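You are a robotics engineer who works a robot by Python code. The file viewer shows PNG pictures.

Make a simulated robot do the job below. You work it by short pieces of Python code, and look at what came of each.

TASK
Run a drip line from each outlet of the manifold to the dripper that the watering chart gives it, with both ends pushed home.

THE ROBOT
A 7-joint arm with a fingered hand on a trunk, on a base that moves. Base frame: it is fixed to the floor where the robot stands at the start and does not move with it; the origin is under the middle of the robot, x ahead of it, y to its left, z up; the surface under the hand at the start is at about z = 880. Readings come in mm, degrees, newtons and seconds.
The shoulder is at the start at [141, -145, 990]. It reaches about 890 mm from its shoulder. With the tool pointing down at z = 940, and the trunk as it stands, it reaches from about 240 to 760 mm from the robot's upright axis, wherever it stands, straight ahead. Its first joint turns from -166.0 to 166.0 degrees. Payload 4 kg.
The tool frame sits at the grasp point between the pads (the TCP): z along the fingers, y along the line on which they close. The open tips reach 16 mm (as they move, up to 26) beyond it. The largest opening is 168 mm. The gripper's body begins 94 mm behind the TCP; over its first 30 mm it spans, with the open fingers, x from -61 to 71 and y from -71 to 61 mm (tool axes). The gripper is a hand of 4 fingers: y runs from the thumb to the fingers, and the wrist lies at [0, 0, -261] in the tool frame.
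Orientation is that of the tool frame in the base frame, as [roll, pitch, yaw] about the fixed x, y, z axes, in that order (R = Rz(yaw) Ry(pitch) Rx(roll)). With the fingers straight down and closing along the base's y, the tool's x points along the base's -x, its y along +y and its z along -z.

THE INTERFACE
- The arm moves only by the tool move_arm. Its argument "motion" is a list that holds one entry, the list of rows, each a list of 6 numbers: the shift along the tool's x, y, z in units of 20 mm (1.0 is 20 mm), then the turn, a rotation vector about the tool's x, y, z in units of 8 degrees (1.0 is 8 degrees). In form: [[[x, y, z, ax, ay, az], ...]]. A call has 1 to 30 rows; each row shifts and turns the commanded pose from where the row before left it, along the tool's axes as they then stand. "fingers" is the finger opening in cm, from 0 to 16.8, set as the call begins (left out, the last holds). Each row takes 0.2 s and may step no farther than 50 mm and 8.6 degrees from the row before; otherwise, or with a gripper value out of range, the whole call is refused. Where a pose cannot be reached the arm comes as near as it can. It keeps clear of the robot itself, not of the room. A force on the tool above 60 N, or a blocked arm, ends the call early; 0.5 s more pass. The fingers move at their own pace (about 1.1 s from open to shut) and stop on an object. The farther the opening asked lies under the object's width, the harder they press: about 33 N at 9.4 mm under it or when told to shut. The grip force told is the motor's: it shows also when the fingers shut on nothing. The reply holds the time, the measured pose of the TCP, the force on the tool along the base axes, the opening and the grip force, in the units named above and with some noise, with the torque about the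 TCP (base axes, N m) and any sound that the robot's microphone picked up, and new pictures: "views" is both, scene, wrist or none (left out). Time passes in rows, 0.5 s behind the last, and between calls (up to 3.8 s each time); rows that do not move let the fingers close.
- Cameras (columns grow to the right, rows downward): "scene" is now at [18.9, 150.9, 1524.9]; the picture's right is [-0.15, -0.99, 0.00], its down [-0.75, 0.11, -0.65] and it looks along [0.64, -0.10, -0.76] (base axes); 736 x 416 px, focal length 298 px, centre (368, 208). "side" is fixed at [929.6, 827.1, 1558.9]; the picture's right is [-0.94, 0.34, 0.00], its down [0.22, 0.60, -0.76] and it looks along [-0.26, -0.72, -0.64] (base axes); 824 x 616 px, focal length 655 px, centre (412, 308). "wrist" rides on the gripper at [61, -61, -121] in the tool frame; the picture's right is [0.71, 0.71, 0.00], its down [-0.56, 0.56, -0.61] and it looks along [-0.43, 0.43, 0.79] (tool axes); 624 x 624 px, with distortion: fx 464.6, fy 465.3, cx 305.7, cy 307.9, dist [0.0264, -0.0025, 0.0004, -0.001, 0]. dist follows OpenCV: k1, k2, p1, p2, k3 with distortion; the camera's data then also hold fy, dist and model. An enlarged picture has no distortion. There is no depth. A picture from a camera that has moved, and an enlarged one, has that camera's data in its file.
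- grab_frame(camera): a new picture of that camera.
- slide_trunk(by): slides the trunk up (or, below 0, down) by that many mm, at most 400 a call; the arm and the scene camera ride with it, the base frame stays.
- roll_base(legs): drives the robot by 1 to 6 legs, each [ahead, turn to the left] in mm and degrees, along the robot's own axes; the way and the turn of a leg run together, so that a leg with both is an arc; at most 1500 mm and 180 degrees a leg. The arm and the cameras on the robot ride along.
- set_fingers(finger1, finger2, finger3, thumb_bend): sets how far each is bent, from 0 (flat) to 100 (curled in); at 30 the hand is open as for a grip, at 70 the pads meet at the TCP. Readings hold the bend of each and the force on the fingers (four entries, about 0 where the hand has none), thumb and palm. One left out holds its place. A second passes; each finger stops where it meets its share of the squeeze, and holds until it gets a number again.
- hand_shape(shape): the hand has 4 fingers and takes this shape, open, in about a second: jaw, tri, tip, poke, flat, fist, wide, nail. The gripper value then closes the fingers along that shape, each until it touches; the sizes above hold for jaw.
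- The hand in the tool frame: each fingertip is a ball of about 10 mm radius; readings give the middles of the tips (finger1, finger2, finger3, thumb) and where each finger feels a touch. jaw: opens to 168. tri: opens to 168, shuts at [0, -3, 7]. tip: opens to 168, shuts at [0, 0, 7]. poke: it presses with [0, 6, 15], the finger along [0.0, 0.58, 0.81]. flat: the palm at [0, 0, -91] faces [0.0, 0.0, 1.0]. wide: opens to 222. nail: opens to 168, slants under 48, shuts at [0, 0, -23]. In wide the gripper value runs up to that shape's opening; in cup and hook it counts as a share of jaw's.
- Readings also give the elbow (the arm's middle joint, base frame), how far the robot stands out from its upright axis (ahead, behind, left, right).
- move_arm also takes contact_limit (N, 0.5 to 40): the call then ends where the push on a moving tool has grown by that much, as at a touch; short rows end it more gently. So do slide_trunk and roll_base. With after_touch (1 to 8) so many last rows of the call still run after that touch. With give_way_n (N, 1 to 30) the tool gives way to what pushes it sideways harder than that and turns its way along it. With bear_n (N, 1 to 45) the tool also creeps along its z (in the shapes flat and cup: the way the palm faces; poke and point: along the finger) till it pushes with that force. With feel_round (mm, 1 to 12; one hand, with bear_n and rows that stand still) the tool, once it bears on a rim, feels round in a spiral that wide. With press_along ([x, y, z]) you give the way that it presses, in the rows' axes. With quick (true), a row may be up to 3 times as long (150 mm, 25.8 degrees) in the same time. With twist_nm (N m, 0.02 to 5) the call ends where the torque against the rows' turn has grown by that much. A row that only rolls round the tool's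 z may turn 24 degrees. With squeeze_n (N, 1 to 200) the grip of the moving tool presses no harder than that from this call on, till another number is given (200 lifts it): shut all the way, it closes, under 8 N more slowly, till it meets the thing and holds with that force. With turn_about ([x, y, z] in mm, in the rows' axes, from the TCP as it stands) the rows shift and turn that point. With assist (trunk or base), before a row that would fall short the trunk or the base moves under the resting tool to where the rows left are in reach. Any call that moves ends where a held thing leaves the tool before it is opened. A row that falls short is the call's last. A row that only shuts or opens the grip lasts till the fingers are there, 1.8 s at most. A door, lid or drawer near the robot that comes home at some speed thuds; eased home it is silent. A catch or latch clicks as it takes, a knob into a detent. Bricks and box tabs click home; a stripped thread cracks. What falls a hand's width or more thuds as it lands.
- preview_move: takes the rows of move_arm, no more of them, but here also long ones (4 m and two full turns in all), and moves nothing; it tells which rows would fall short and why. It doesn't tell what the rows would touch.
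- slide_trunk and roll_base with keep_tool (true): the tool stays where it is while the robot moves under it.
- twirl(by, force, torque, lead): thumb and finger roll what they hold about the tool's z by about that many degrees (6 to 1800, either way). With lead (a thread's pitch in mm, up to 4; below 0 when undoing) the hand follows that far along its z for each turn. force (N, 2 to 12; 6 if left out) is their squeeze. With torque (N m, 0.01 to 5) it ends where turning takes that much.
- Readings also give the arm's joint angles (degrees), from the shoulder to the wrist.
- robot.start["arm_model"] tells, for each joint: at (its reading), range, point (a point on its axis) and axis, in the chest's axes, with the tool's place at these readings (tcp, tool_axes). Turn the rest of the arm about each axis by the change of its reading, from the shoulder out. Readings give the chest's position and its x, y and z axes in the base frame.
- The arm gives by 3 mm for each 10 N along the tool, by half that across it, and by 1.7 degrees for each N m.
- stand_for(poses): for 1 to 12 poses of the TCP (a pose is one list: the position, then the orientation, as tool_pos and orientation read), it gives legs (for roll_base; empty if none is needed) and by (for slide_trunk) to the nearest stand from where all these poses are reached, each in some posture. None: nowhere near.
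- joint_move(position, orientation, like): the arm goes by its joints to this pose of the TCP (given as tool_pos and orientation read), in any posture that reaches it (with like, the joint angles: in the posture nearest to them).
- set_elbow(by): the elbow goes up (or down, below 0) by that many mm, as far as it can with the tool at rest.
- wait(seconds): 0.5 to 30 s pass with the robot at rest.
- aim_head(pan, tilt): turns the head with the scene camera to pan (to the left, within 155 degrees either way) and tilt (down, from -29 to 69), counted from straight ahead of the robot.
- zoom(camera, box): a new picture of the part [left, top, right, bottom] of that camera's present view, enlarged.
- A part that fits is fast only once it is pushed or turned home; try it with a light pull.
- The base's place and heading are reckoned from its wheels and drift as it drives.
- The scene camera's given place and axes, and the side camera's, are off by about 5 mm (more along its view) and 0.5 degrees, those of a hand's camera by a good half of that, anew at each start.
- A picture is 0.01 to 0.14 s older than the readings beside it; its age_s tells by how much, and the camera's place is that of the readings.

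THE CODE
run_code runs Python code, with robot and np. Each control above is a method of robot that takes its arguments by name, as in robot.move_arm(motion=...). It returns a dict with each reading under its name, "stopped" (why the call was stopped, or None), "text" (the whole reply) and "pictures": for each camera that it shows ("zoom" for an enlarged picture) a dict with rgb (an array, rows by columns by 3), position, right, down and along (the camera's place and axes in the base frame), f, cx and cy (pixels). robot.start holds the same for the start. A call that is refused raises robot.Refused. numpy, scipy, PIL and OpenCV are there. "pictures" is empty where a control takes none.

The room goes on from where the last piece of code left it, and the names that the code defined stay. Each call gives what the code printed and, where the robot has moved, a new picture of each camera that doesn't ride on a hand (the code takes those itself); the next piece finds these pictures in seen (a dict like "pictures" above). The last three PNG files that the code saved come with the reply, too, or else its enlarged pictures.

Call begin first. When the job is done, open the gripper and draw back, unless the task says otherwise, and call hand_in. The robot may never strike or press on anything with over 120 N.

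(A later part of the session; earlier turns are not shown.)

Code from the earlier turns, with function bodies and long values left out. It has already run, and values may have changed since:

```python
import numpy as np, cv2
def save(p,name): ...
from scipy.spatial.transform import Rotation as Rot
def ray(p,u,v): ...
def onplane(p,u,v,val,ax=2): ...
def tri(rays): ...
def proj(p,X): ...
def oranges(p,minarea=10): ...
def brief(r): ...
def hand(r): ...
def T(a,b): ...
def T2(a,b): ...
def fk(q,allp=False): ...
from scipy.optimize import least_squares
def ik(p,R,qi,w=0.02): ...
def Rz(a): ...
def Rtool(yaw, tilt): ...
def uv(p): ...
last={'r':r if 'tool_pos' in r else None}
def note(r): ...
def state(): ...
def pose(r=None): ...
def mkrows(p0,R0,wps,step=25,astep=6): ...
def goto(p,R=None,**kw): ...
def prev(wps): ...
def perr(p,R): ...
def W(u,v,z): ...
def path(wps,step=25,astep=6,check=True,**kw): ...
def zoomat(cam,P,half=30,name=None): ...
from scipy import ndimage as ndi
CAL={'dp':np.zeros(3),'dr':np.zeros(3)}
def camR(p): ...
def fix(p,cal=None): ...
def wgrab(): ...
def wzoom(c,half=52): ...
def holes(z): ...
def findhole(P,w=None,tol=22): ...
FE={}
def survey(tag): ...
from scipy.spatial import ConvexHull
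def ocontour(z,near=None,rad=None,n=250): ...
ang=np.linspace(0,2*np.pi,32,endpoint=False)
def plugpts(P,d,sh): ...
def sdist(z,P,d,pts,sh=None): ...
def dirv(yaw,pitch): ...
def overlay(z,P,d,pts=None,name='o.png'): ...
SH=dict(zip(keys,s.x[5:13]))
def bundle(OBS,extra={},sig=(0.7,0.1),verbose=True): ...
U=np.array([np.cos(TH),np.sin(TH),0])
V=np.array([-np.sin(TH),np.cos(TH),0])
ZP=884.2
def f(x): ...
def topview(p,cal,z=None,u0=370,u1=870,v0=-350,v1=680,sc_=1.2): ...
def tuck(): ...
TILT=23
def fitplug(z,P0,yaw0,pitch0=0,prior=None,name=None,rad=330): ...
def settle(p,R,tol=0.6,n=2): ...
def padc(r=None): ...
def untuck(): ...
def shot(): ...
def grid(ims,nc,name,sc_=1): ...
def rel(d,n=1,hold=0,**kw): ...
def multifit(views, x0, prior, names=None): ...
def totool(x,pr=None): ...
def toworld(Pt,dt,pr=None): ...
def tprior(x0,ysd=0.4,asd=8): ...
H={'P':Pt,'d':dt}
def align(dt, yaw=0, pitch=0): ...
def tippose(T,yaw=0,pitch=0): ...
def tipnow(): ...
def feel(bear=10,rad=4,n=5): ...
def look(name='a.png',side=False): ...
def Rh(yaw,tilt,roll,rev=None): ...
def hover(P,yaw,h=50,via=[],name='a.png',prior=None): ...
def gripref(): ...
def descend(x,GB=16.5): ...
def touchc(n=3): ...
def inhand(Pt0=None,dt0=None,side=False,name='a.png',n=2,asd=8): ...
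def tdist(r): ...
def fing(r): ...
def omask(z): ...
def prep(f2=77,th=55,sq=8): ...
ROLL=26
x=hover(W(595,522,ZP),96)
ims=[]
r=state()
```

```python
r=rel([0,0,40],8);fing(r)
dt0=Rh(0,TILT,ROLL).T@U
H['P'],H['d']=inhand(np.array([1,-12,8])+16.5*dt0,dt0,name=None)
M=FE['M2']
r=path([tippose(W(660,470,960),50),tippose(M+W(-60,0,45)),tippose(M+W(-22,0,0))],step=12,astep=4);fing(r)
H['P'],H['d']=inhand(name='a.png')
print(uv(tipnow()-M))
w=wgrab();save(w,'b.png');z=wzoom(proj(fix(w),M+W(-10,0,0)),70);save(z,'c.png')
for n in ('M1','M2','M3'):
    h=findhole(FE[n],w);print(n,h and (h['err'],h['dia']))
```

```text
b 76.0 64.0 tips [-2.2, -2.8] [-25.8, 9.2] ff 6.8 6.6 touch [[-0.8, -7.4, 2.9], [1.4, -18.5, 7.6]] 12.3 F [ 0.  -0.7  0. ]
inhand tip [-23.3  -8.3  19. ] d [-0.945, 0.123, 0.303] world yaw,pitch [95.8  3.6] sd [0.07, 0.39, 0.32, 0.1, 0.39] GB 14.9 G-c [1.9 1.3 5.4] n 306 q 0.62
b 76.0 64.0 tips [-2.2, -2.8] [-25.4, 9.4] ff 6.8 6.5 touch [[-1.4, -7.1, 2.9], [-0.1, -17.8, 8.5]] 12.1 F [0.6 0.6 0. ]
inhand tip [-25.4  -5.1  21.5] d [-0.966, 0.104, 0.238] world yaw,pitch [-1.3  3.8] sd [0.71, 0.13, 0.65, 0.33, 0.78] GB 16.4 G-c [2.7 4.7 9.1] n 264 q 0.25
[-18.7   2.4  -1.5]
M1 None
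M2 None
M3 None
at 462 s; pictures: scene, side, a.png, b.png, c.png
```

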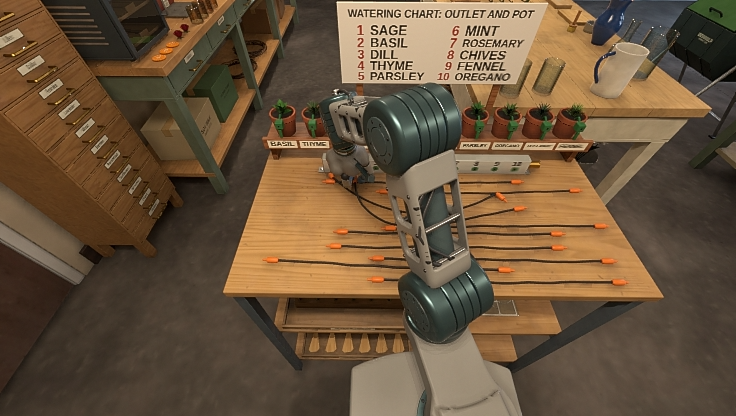

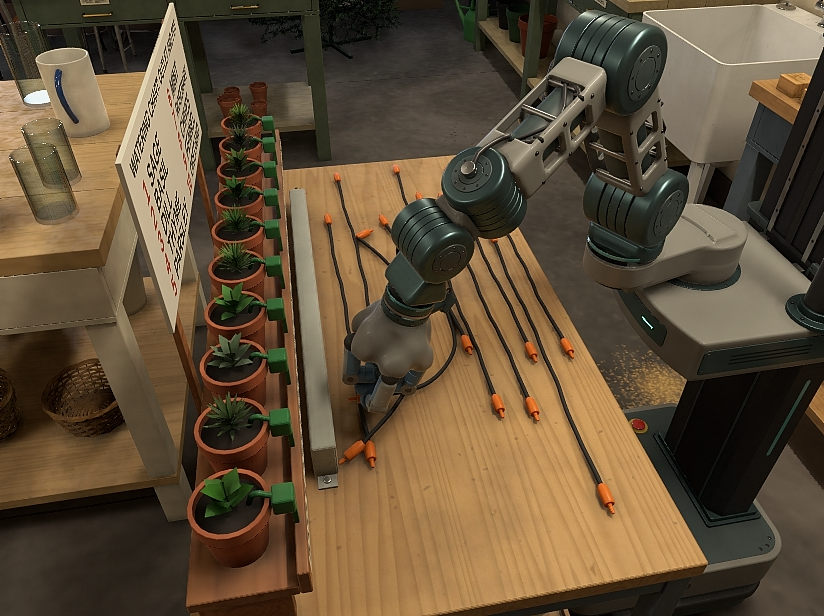

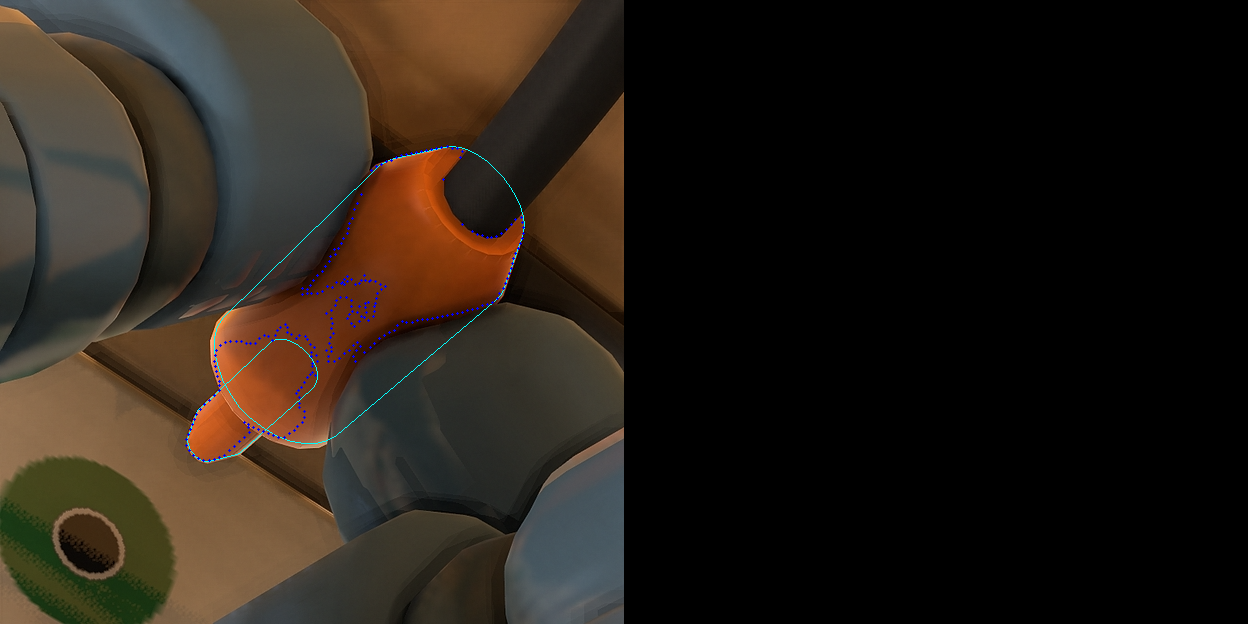

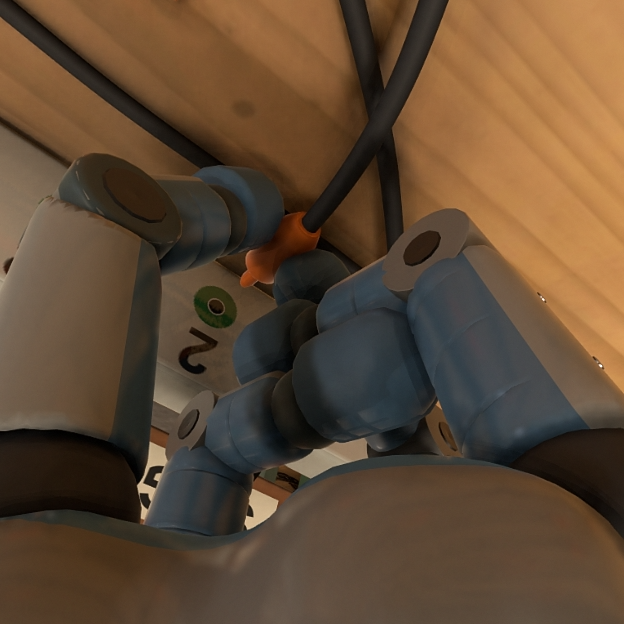

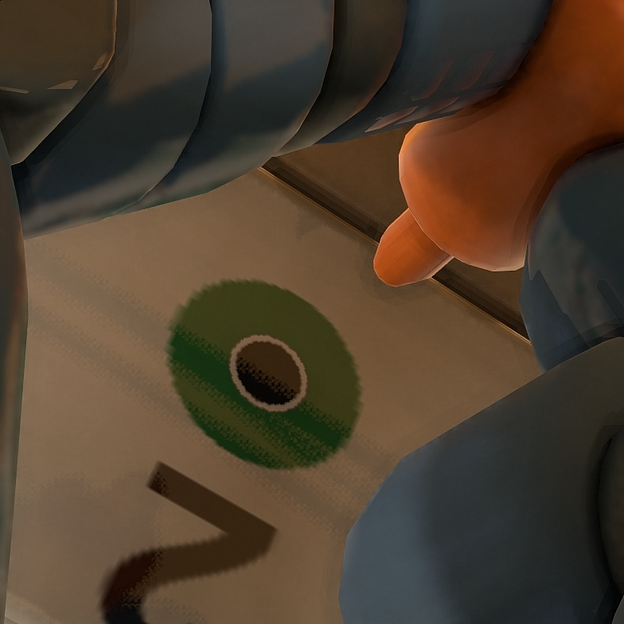

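```python
def lab(z): 
    a=cv2.cvtColor(cv2.GaussianBlur(z['rgb'],(0,0),1.0).astype(np.float32)/255,cv2.COLOR_RGB2LAB);return a
def silsamples(z,P,d,sp=5,skipbarb=False):
    parts=[proj(z,q) for q in plugpts(P,d,SH)];hs=[ConvexHull(q) for q in parts];S=[];N=[]
    for i,(q,h) in enumerate(zip(parts,hs)):
        if i==1 and skipbarb: continue
        vv=q[h.vertices];vv=np.vstack([vv,vv[:1]]);seg=np.diff(vv,axis=0);L=np.linalg.norm(seg,axis=1);cum=np.r_[0,np.cumsum(L)]
        t=np.arange(0,cum[-1],sp);k=np.searchsorted(cum,t,side='right')-1
        s=vv[k]+seg[k]*((t-cum[k])/L[k])[:,None];n=np.stack([seg[k,1],-seg[k,0]],1)/L[k][:,None]
        if np.mean(np.sum((s-q.mean(0))*n,1))<0:n=-n
        e=hs[1-i].equations;ok=(s@e[:,:2].T+e[:,2]).max(1)>3
        S.append(s[ok]);N.append(n[ok])
    return np.vstack(S),np.vstack(N)
def edgepts(z,A,P,d,rng,skipbarb=False):
    S,N=silsamples(z,P,d,skipbarb=skipbarb);t=np.arange(-rng-5,rng+5.1,1.0)
    X=S[:,None]+t[None,:,None]*N[:,None];Hh,Ww=A.shape[:2]
    prof=cv2.remap(A,X[...,0].astype(np.float32),X[...,1].astype(np.float32),cv2.INTER_LINEAR,borderMode=cv2.BORDER_REPLICATE)
    g=prof[:,2:]-prof[:,:-2];g=np.pad(g,((0,0),(1,1),(0,0)))
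    sc_=np.sqrt((0.5*g[...,0])**2+(1.5*g[...,1])**2+g[...,2]**2)
    inn=np.roll(prof,4,1);out=np.roll(prof,-4,1)
    good=(inn[...,1]>17)&(inn[...,2]>15)&(inn[...,1]+0.5*inn[...,2]>out[...,1]+0.5*out[...,2]+6)&(abs(t)<=rng)[None]
    sc_=sc_*good*np.exp(-0.5*(t/(1.2*rng))**2)[None];k=sc_.argmax(1);i=np.arange(len(S))
    k=np.clip(k,1,len(t)-2);a,b,c=sc_[i,k-1],sc_[i,k],sc_[i,k+1];dk=np.where((a>0)&(c>0),0.5*(a-c)/np.minimum(a-2*b+c,-1e-6),0)
    o2=prof[i,np.clip(k+5,0,len(t)-1)]
    ok=(b>5)&((o2[:,2]>7)|(o2[:,0]<9))&(S[:,0]>3)&(S[:,0]<Ww-4)&(S[:,1]>3)&(S[:,1]<Hh-4)
    return (S+(t[k]+np.clip(dk,-1,1))[:,None]*N)[ok]
def edgefit(z,x0,prior,rngs=(22,10,4,3),skipbarb=False):
    A=lab(z);x=np.array(x0,float)
    for rng in rngs:
        pts=edgepts(z,A,x[:3],dirv(*x[3:5]),rng,skipbarb)
        if len(pts)<15: raise RuntimeError('few edges')
        mm=(x[:3]-z['position'])@z['along']/z['f'];sc_=max(rng*mm*0.25,0.07)
        def f(x):
            e=sdist(z,x[:3],dirv(x[3],x[4]),pts)/sc_
            return np.r_[0.45*np.sign(e)*np.sqrt(np.log1p(e*e)),prior(x)]
        s_=least_squares(f,x,max_nfev=40);x=s_.x
    e=sdist(z,x[:3],dirv(x[3],x[4]),pts)
    return x,np.sqrt(np.diag(np.linalg.inv(s_.jac.T@s_.jac))),pts,int(np.sum(abs(e)<0.12))
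def rectface(z,M,half=14,res=0.1):
    g=np.arange(-half,half+res/2,res);zz,vv=np.meshgrid(-g,-g,indexing='ij')
    X=M+vv[...,None]*V+zz[...,None]*np.array([0,0,1.]);px=proj(z,X.reshape(-1,3)).reshape(*vv.shape,2).astype(np.float32)
    return cv2.remap(z['rgb'],px[...,0],px[...,1],cv2.INTER_LINEAR),g
def ringfind(z,M,half=14):
    im,g=rectface(z,M,half);L=np.log(im.astype(np.float32).min(2)+12)
    k=np.arange(-55,56)*0.1;rr=np.hypot(*np.meshgrid(k,k));th_=np.arctan2(*np.meshgrid(k,k))
    tot=0
    for j in range(12):
        sec=((th_+np.pi)//(np.pi/6)).astype(int)%12==j
        def m(a,b):
            w=((rr>a)&(rr<b)&sec).astype(np.float32);return cv2.filter2D(L,-1,w/w.sum())
        r_=m(3.3,3.75);tot=tot+np.clip(np.minimum(r_-m(2.3,2.9),r_-m(4.2,4.8)),0,0.9)
    tot[:45]=0;tot[-45:]=0;tot[:,:45]=0;tot[:,-45:]=0
    i,j=np.unravel_index(tot.argmax(),tot.shape)
    return M-g[j]*V-np.array([0,0,g[i]]),float(tot[i,j]/12)
def inhand(name='a.png',asd=6,M=None,rngs=(22,10,4,3),n=1,verbose=True,skipbarb=False,half=75):
    tc=touchc(n);pr=pose()
    if tc is None: raise RuntimeError('not held')
    c=tc.mean(0);e=(tc[0]-tc[1]);e/=np.linalg.norm(e)
    x0=toworld(H['P'],H['d']);w=wgrab();zw=fix(wzoom(proj(fix(w),x0[:3]+(4 if M is not None else -8)*dirv(*x0[3:])),half))
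    def prior(x):
        Pt,dt=totool(x,pr);G=Pt+dt*((c-Pt)@dt)
        return [((G-c)@e)/1.0,(x[3]-x0[3])/asd,(x[4]-x0[4])/asd]
    x,sdv,pts,nq=edgefit(zw,x0,prior,rngs,skipbarb);Pt,dt=totool(x,pr);G=Pt+dt*((c-Pt)@dt)
    H['P'],H['d']=Pt,dt;im=overlay(zw,x[:3],dirv(*x[3:]),pts,None);out=dict(x=x,z=zw,nq=nq,tip=x[:3]+SH['Lb']*dirv(*x[3:]))
    if verbose: print('inhand tip',np.round(Pt+12*dt,2),'yaw,pitch',x[3:5],'sd',np.round(sdv[:5],2).tolist(),'GB',round((Pt-c)@dt,1),'G-c',G-c,'n',len(pts),nq)
    if M is not None:
        hm,s_=ringfind(zw,M);out['hole']=hm;out['hs']=s_
        cir=proj(zw,hm+3.55*(np.outer(np.cos(ang),V)+np.outer(np.sin(ang),[0,0,1])));cv2.polylines(im,[np.round(cir).astype(np.int32)],True,(255,0,255),1)
        if verbose: print(' hole-M',uv(hm-M),round(s_,2),'tip-hole',uv(out['tip']-hm))
    out['im']=im
    if name: save(im,name)
    return out
dt0=np.array([-0.945,0.123,0.303]);H['d']=dt0/np.linalg.norm(dt0);H['P']=np.array([-23.3,-8.3,19.])-12*H['d']
o=inhand('a.png',M=M,half=90)
o=inhand('b.png',M=M,half=90)
```

```text
inhand tip [-23.3  -6.5  18.1] yaw,pitch [-0.4  1.2] sd [0.35, 0.05, 0.31, 0.17, 0.39] GB 13.8 G-c [2.  3.3 5.5] n 83 79
 hole-M [-0.   1.3  0.4] 0.82 tip-hole [-21.9   0.1   0.6]
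inhand tip [-23.4  -6.4  18.1] yaw,pitch [-0.4  1.3] sd [0.36, 0.05, 0.31, 0.17, 0.39] GB 14.0 G-c [1.9 2.6 5.4] n 84 80
 hole-M [0.  1.2 0.4] 0.82 tip-hole [-21.8   0.1   0.6]
at 463 s; pictures: scene, side, a.png, b.png
```

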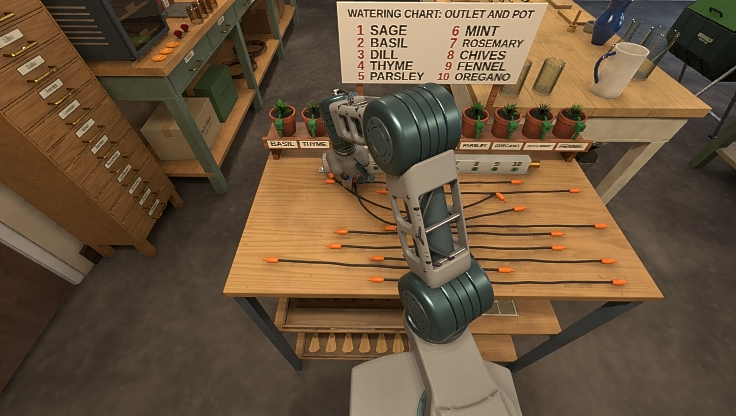

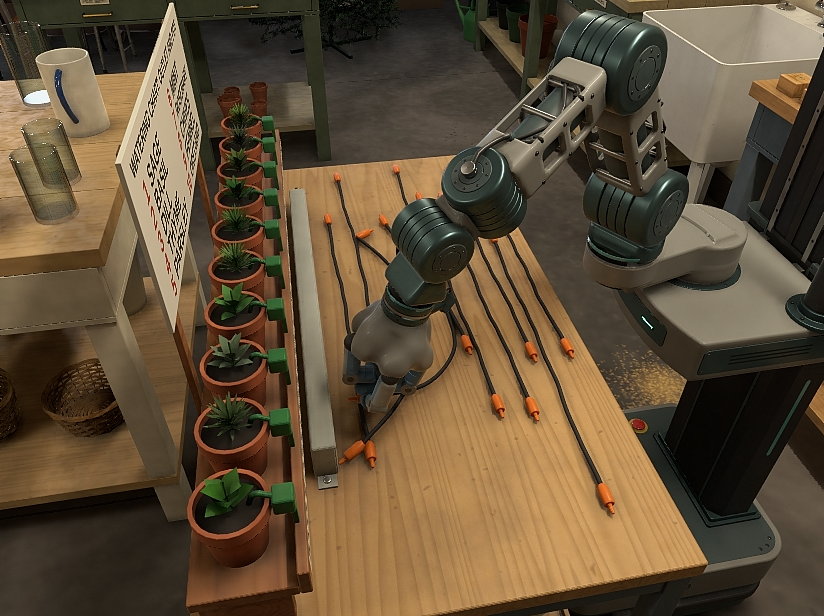

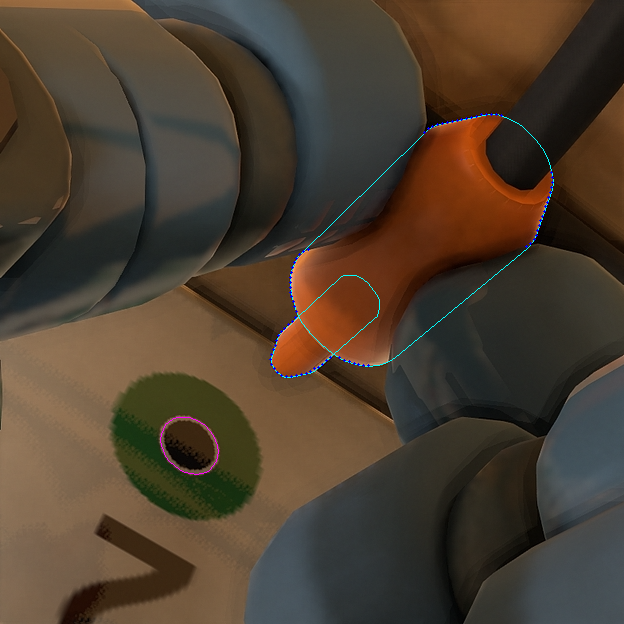

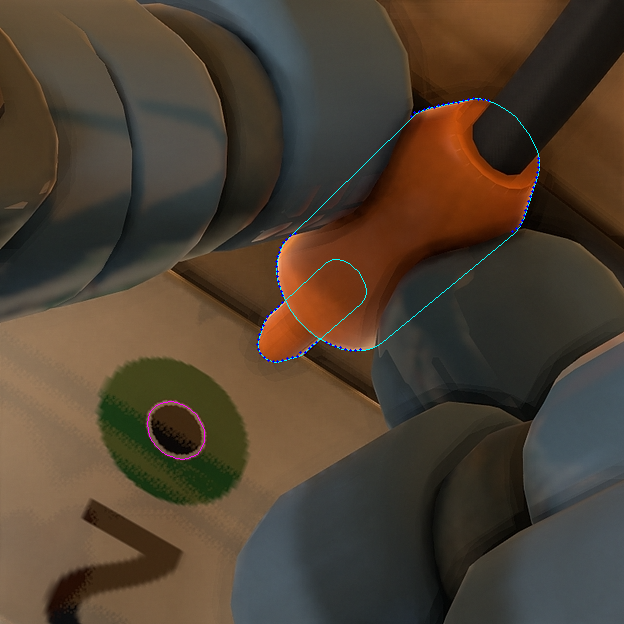

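```python
def corr(o,du):
    e=uv(o['tip']-o['hole']);return W(du-e[0],-e[1],-e[2])
r=rel(corr(o,-5),4,hold=1);o=inhand(None,M=M,rngs=(8,4,3));ims=[o['im']]
r=rel(corr(o,-3),1,hold=1);o=inhand(None,M=M,rngs=(8,4,3));ims.append(o['im'])
r=rel(W(9,0,0),18,contact_limit=2);fing(r);o=inhand(None,M=M,rngs=(8,4,3));ims.append(o['im']);fing(last['r'])
ims.append(zoomat('side',M+W(-12,0,8),30)['rgb'])
grid(ims,2,'a.png',0.9)
```

```text
inhand tip [-22.6  -7.8  15.6] yaw,pitch [-0.4  1.5] sd [0.31, 0.05, 0.27, 0.15, 0.34] GB 12.9 G-c [1.2 1.7 3.3] n 98 96
 hole-M [ 0.   0.4 -0.8] 0.76 tip-hole [-6.9 -0.8  2.1]
inhand tip [-24.8  -8.2  16.8] yaw,pitch [-0.5  1.4] sd [0.31, 0.05, 0.27, 0.15, 0.34] GB 14.6 G-c [1.1 1.  3.3] n 99 96
 hole-M [-0.  -0.8  0.5] 0.68 tip-hole [-2.5 -0.1 -1.6]
STOP stopped in row 13: the force on the tool changed by as much as was asked; the commanded po
b 76.0 64.0 tips [-2.2, -2.8] [-25.4, 9.4] ff 6.6 6.8 touch [[-1.4, -6.9, 3.3], [0.0, -17.8, 8.2]] 12.0 F [-1.6 -0.4  0.5]
inhand tip [-24.6  -9.3  16.8] yaw,pitch [-0.4  0.8] sd [0.44, 0.05, 0.33, 0.25, 0.66] GB 14.4 G-c [1.  0.4 3.3] n 92 87
 hole-M [ 0.  -0.3  0.6] 0.56 tip-hole [ 3.   0.2 -0.5]
b 76.0 64.0 tips [-2.2, -2.8] [-25.4, 9.4] ff 6.5 6.7 touch [[-1.2, -7.3, 3.1], [0.0, -18.4, 8.7]] 12.5 F [-1.2 -1.5  0.6]
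at 470 s; pictures: scene, side, a.png
```

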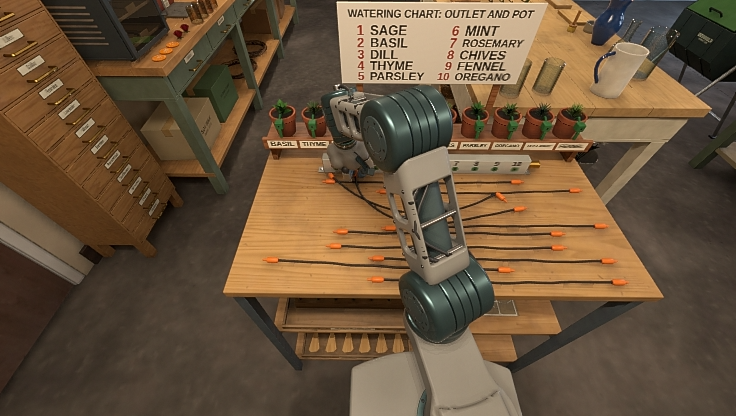

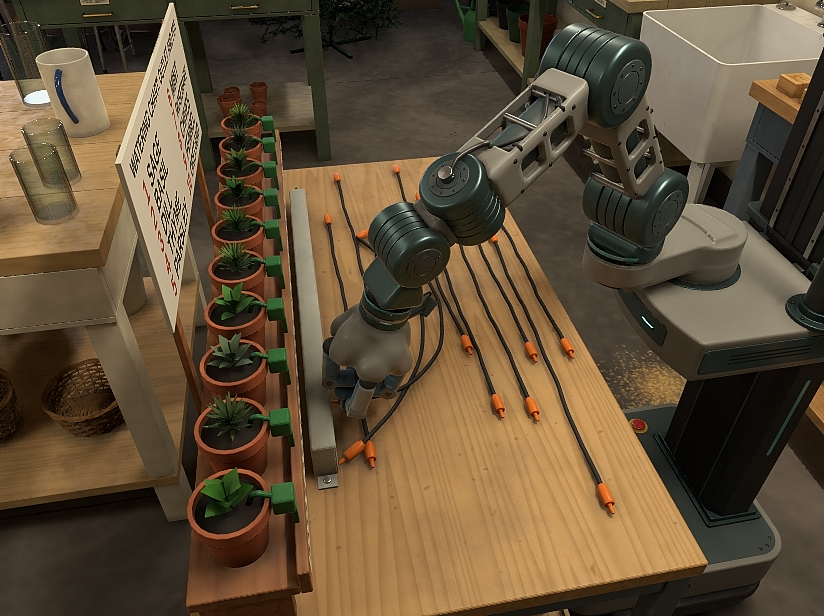

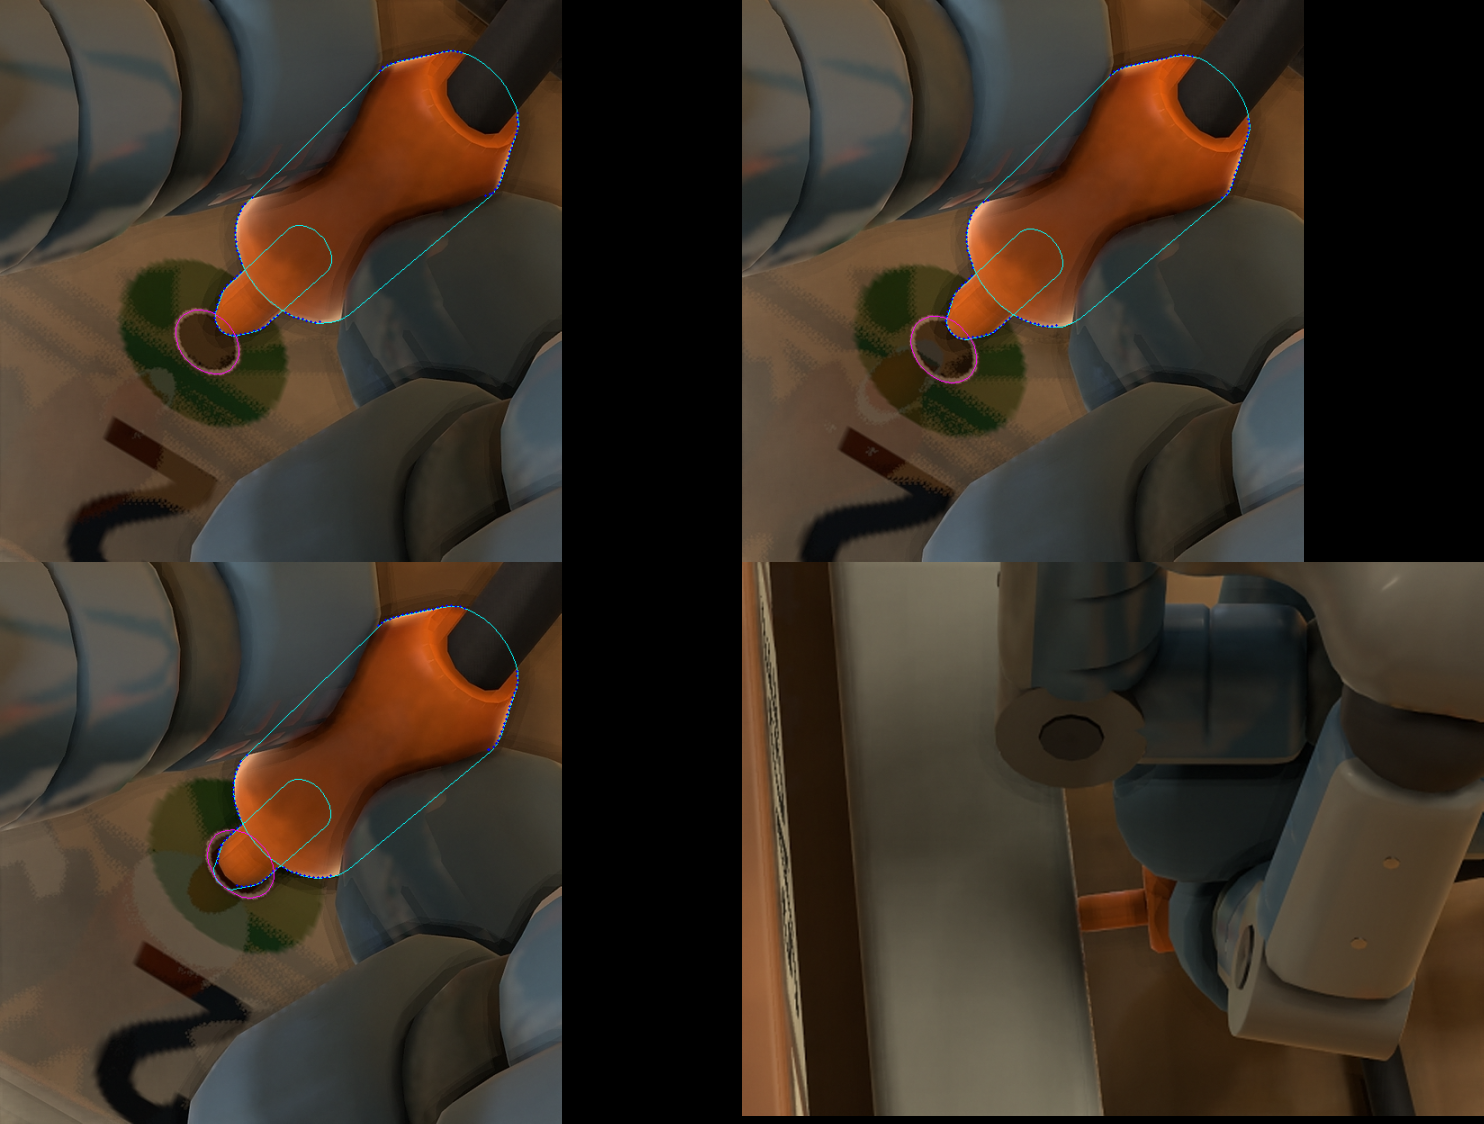

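```python
def camtip(o):
    z=o['z'];return camR(z).T@(o['x'][:3]-z['position'])
c0=camtip(o);ims=[]
for i in range(4):
    r=rel(W(1.5,0,0),3,hold=2,contact_limit=6);fing(r)
    o=inhand(None,M=M,rngs=(8,4,3),skipbarb=True,verbose=False);print(' depth',uv(o['tip']-M),'slip',uv(camR(o['z'])@(camtip(o)-c0)),o['x'][3:],[l for l in r['text'].split('\n') if 'sound' in l or 'heard' in l]);ims.append(o['im'])
    if np.linalg.norm(camtip(o)-c0)>2.5: break
grid(ims,2,'a.png',0.8);zoomat('side',M+W(-12,0,8),30,'b.png');
```

```text
b 76.0 64.0 tips [-2.2, -2.8] [-25.4, 9.4] ff 7.0 6.8 touch [[-1.1, -7.2, 2.9], [-0.3, -17.8, 7.8]] 11.7 F [-2.1 -0.9 -0.1]
 depth [3.9 0.4 0. ] slip [ 0.1 -0.3  0.4] [-1.2  2.6] []
b 76.0 64.0 tips [-2.2, -2.8] [-25.4, 9.4] ff 6.9 6.9 touch [[-0.9, -7.2, 3.2], [-0.6, -18.0, 8.3]] 11.9 F [-3.9 -1.   0.7]
 depth [ 3.4  0.2 -0.5] slip [0.1 0.  0.2] [-0.8  2.7] []
b 76.0 64.0 tips [-2.2, -2.8] [-25.4, 9.4] ff 7.0 7.0 touch [[-0.8, -7.5, 2.5], [0.6, -18.3, 8.2]] 12.3 F [-2.9 -0.8  0.5]
Traceback (most recent call last):
  File "code57", line 7, in <module>
    o=inhand(None,M=M,rngs=(8,4,3),skipbarb=True,verbose=False);print(' depth',uv(o['tip']-M),'slip',uv(camR(o['z'])@(camtip(o)-c0)),o['x'][3:],[l for l in r['text'].split('\n') if 'sound' in l or 'heard' in l]);ims.append(o['im'])
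  File "code55", line 64, in inhand
    x,sdv,pts,nq=edgefit(zw,x0,prior,rngs,skipbarb);Pt,dt=totool(x,pr);G=Pt+dt*((c-Pt)@dt)
                 ~~~~~~~^^^^^^^^^^^^^^^^^^^^^^^^^^^
  File "code55", line 32, in edgefit
    if len(pts)<15: raise RuntimeError('few edges')
                    ^^^^^^^^^^^^^^^^^^^^^^^^^^^^^^^
RuntimeError: few edges
at 475 s; pictures: scene, side, 900_zoom.png, 904_zoom.png, 908_zoom.png
```

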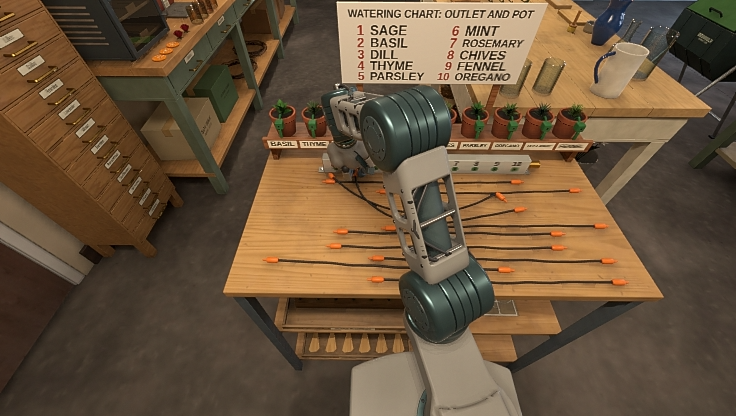

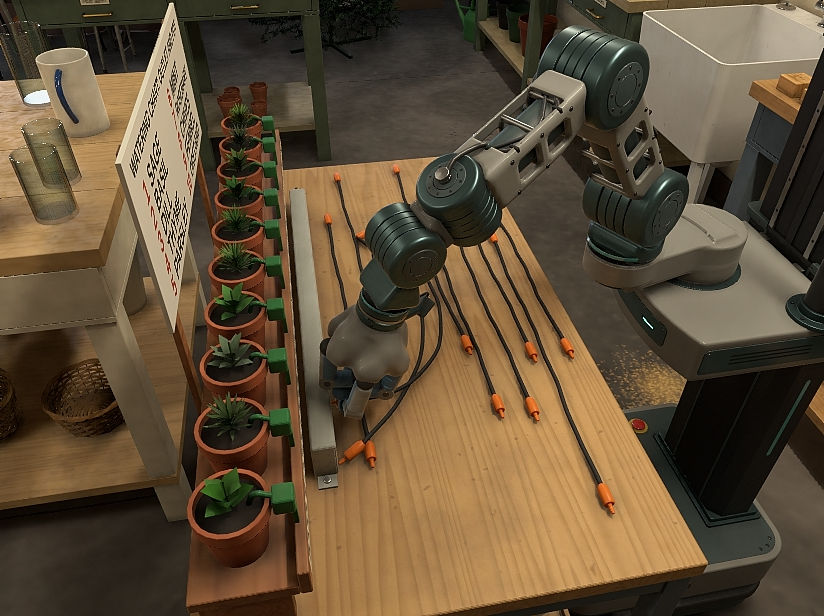

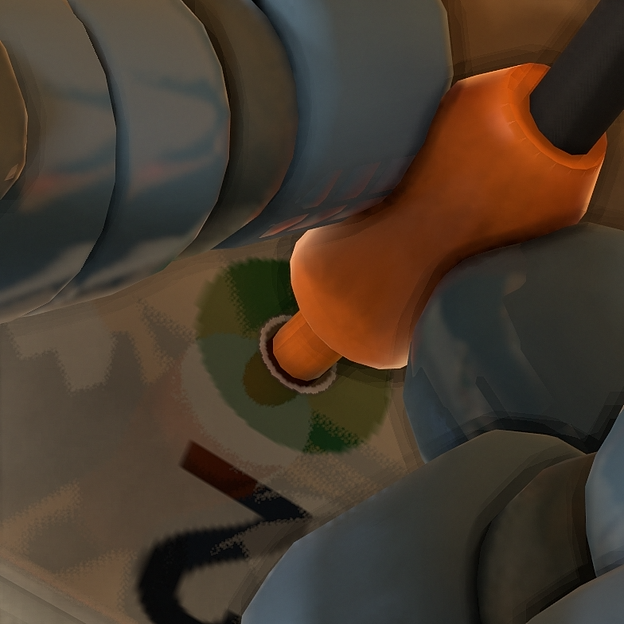

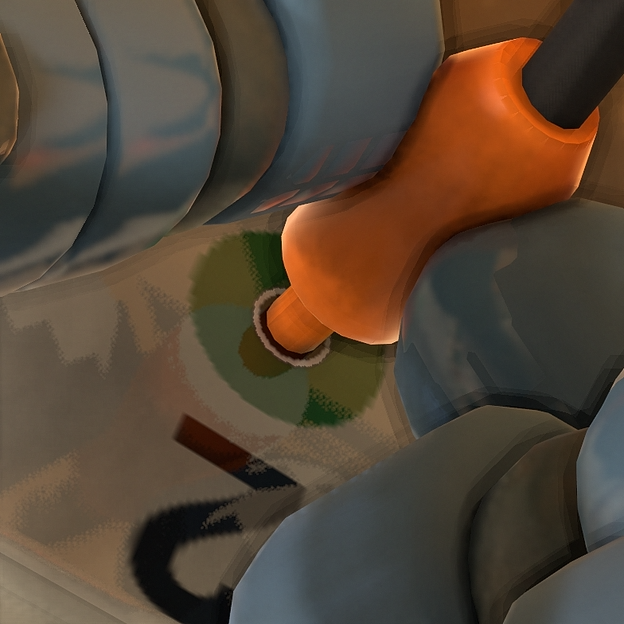

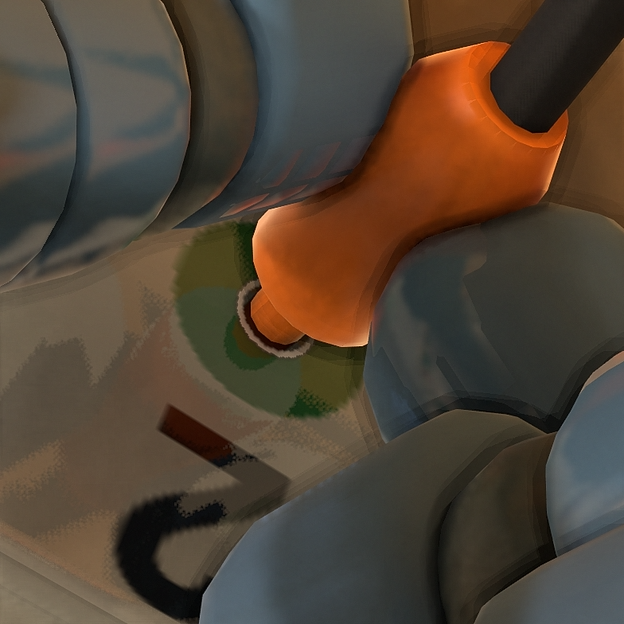

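```python
TC=[]
def addtc():
    w=fix(wgrab());p,R=pose();TC.append((R.T@(w['position']-p),Rot.from_matrix(R.T@camR(w)).as_rotvec()))
addtc();print(TC)
def tcam():
    return np.mean([t[0] for t in TC],0),Rot.from_rotvec(np.mean([t[1] for t in TC],0)).as_matrix()
def poseof(z):
    pc,Rc=tcam();R=camR(z)@Rc.T;return z['position']-R@pc,R
def inhand(name='a.png',asd=6,M=None,rngs=(22,10,4,3),n=1,verbose=True,skipbarb=False,half=75,held=True):
    tc=touchc(n)
    if tc is None and held: raise RuntimeError('not held')
    w=fix(wgrab());pr=poseof(w)
    if len(TC)<40:
        p,R=pose();TC.append((R.T@(w['position']-p),Rot.from_matrix(R.T@camR(w)).as_rotvec()))
    x0=toworld(H['P'],H['d'],pr);zw=fix(wzoom(proj(w,x0[:3]+(4 if M is not None else -8)*dirv(*x0[3:])),half))
    def prior(x): return [(x[3]-x0[3])/asd,(x[4]-x0[4])/asd]+list((x[:3]-x0[:3])/5)
    x,sdv,pts,nq=edgefit(zw,x0,prior,rngs,skipbarb);pr=poseof(zw);Pt,dt=totool(x,pr)
    H['P'],H['d']=Pt,dt;im=overlay(zw,x[:3],dirv(*x[3:]),pts,None);out=dict(x=x,z=zw,nq=nq,tip=x[:3]+SH['Lb']*dirv(*x[3:]))
    if tc is not None:
        c=tc.mean(0);G=Pt+dt*((c-Pt)@dt);out['GB']=(Pt-c)@dt
        if verbose: print('inhand tip',np.round(Pt+12*dt,2),'yaw,pitch',x[3:5],'GB',round((Pt-c)@dt,1),'G-c',G-c,'n',len(pts),nq)
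    if M is not None:
        hm,s_=ringfind(zw,M);out['hole']=hm;out['hs']=s_
        cir=proj(zw,hm+3.55*(np.outer(np.cos(ang),V)+np.outer(np.sin(ang),[0,0,1])));cv2.polylines(im,[np.round(cir).astype(np.int32)],True,(255,0,255),1)
        if verbose: print(' hole-M',uv(hm-M),round(s_,2),'tip-hole',uv(out['tip']-hm))
    out['im']=im
    if name: save(im,name)
    return out
TC[:]=[(np.array([61,-61,-121.])+tcam()[1]@CAL['dp'],TC[0][1])]*3+TC
def sounds(r): return [l for l in r['text'].split('\n') if any(k in l for k in ('sound','heard','click','thud'))]
o=inhand(None,M=M,skipbarb=True);ims=[o['im']]
for i in range(5):
    r=rel(W(1.5,0,0),3,hold=2,contact_limit=6);fing(r)
    o=inhand(None,M=M,rngs=(12,4,3),skipbarb=True,verbose=False);print(' depth',uv(o['tip']-M),'slip',uv(camR(o['z'])@(camtip(o)-c0)),o['x'][3:],sounds(r));ims.append(o['im'])
    if np.linalg.norm(camtip(o)-c0)>2.5 or r['contact_force']@U<-8: break
grid(ims,3,'a.png',0.7);zoomat('side',M+W(-12,0,8),30,'b.png');
```

```text
[(array([  59. ,  -61.4, -118.8]), array([-0.6, -0.3,  0.8]))]
inhand tip [-23.7  -8.9  16.7] yaw,pitch [-0.5  2. ] GB 13.6 G-c [1.3 1.4 4.2] n 72 70
 hole-M [-0.  -1.   0.1] 0.43 tip-hole [ 6.5  0.3 -0.7]
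b 76.0 64.0 tips [-2.2, -2.8] [-25.4, 9.4] ff 7.6 7.0 touch [[-1.9, -7.6, 4.4], [1.4, -17.3, 7.9]] 10.8 F [-5.2  0.1 -0.2]
 depth [ 5.9  0.2 -0.6] slip [-0.2  0.1  0.2] [-0.4  2.8] []
b 76.0 64.0 tips [-2.2, -2.8] [-25.4, 9.4] ff 7.0 6.9 touch [[-2.0, -7.1, 4.1], [0.6, -17.8, 8.1]] 11.7 F [-5.6 -0.5 -0.3]
 depth [5.6 0.3 1. ] slip [-1.1 -0.   0.2] [-1.1  3.1] []
b 76.0 64.0 tips [-2.2, -2.8] [-25.4, 9.4] ff 6.3 6.6 touch [[-1.7, -6.5, 3.8], [0.3, -17.2, 8.6]] 11.9 F [-6.5 -0.6 -0.1]
 depth [ 6.8 -0.3 -0.9] slip [-2.2  0.  -0.3] [-1.4  2.1] []
b 76.0 64.0 tips [-2.2, -2.8] [-25.6, 8.0] ff 6.8 7.6 touch [[-0.5, -5.8, 2.7], [0.1, -17.8, 7.2]] 12.8 F [-9.4 -1.2  0.9]
 depth [ 6.6 -0.5 -0.8] slip [-2.9  0.2 -0.1] [-2.5  1.5] []
at 482 s; pictures: scene, side, a.png, b.png
```

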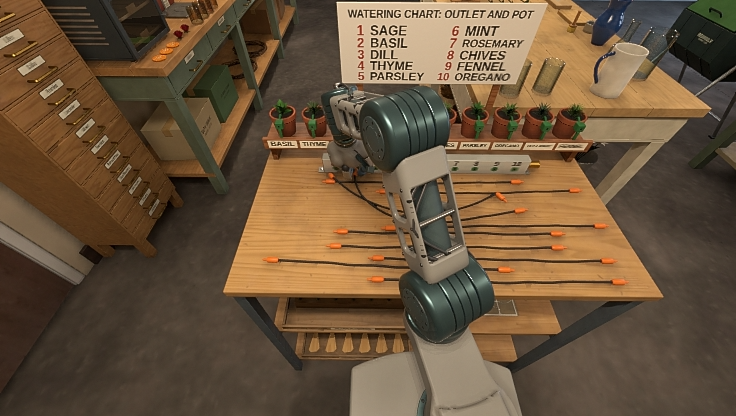

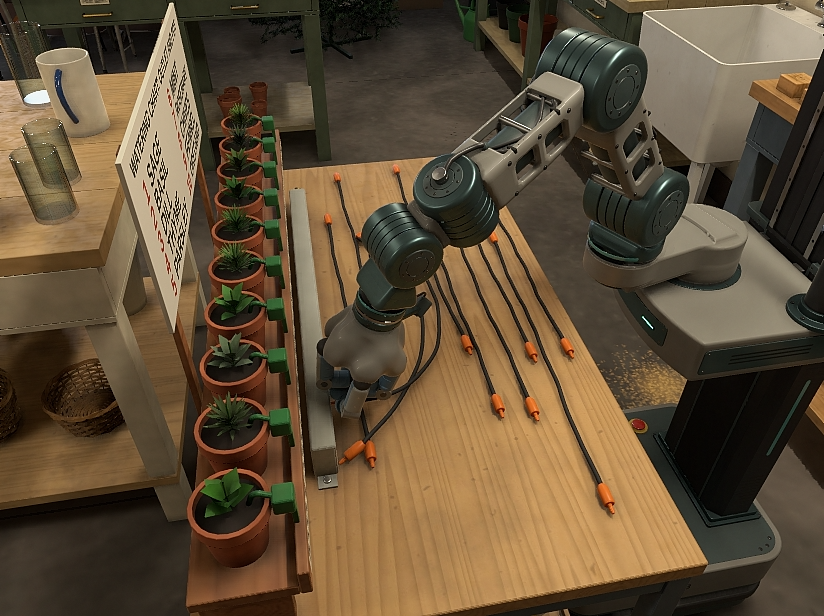

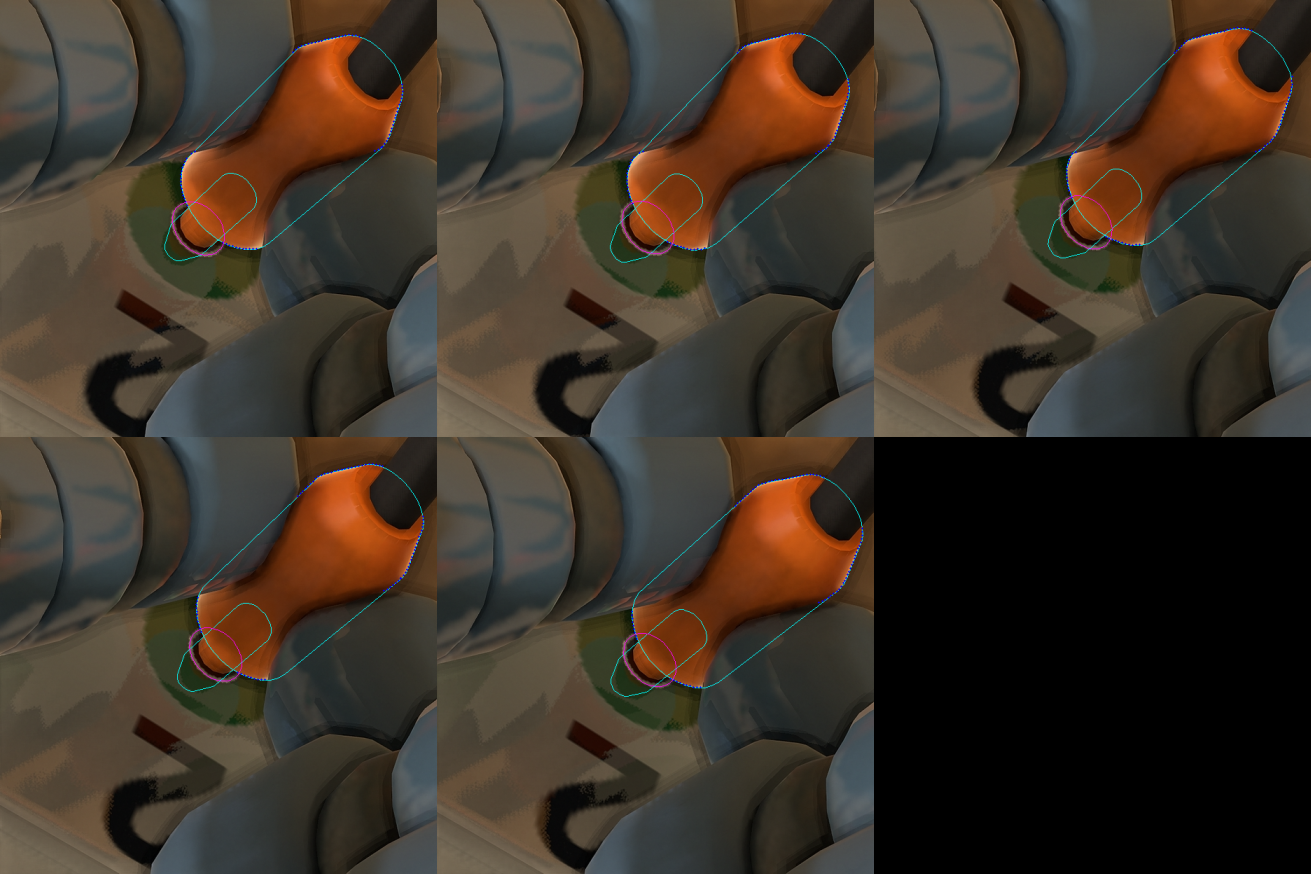

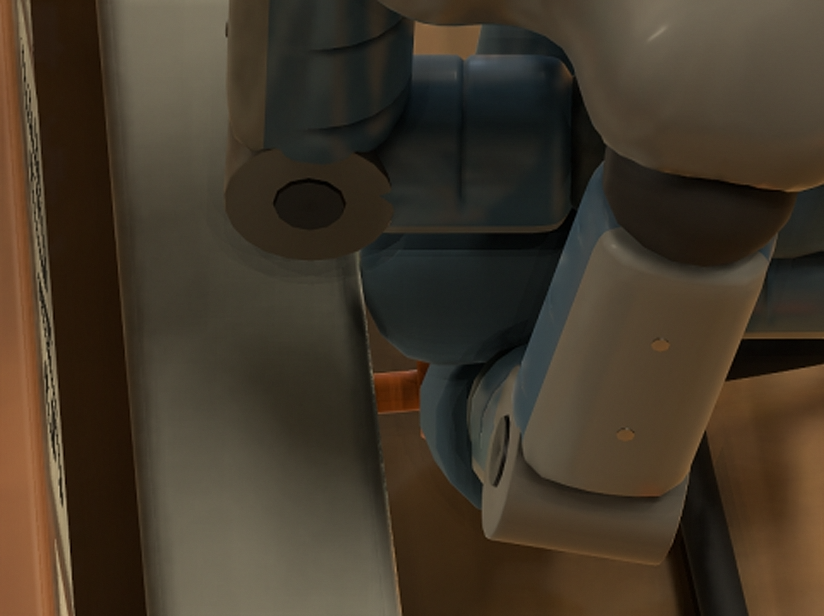

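```python
print(last['r']['finger forces'])
r=rel(W(-2.5,0,0),2,hold=2);fing(r)
r=note(robot.set_fingers(thumb_bend=56));fing(r)
r=rel(W(0,2.5,0.5),1,hold=1);fing(r)
r=rel(W(-13,0,0),4,hold=1);fing(r);print(r['finger forces'])
def socketfit(M,depth,name=None,rngs=(22,10,4,3),yaw=0,pitch=0,half=75):
    w=fix(wgrab());x0=np.r_[M+(depth-12)*U,yaw,pitch];zw=fix(wzoom(proj(w,M-12*U),half))
    def prior(x): return [x[3]/6,x[4]/6,((x[:3]-M)@V)/1.2,(x[2]-M[2])/1.2,((x[:3]-x0[:3])@U)/4]
    x,sdv,pts,nq=edgefit(zw,x0,prior,rngs,True)
    im=overlay(zw,x[:3],dirv(*x[3:]),pts,name);print('socket: face-M',uv(x[:3]-M),'yaw,pitch',x[3:],'n',len(pts),nq)
    return dict(x=x,z=zw,im=im,nq=nq)
o=socketfit(M,6.3,'a.png');zoomat('side',M+W(-12,0,8),30,'b.png');
```

```text
[3.5, 6.8, 0.0, 0.0, 7.7, 0.1]
b 76.0 65.0 tips [-1.1, -3.2] [-23.8, 9.2] ff 5.6 6.9 touch [[-0.6, -6.4, 5.5], [0.2, -16.6, 7.9]] 10.5 F [-4.5 -1.5  0.3]
b 76.0 58.0 tips [-1.1, -3.2] [-38.9, 7.8] ff 0.2 0.0 touch [None, None] None F [-2.5 -1.3  0.8]
b 76.0 55.0 tips [-1.1, -3.2] [-43.8, 8.7] ff 0.0 0.0 touch [None, None] None F [-2.4 -1.6  0.6]
b 76.0 56.0 tips [-1.1, -3.2] [-39.3, 7.5] ff 0.1 0.0 touch [None, None] None F [-0.2 -0.3 -0.1]
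[0.0, 0.1, 0.0, 0.1, 0.0, 0.0]
socket: face-M [-4.6  0.1 -1.7] yaw,pitch [0.5 2.6] n 121 121
at 487 s; pictures: scene, side, a.png, b.png
```

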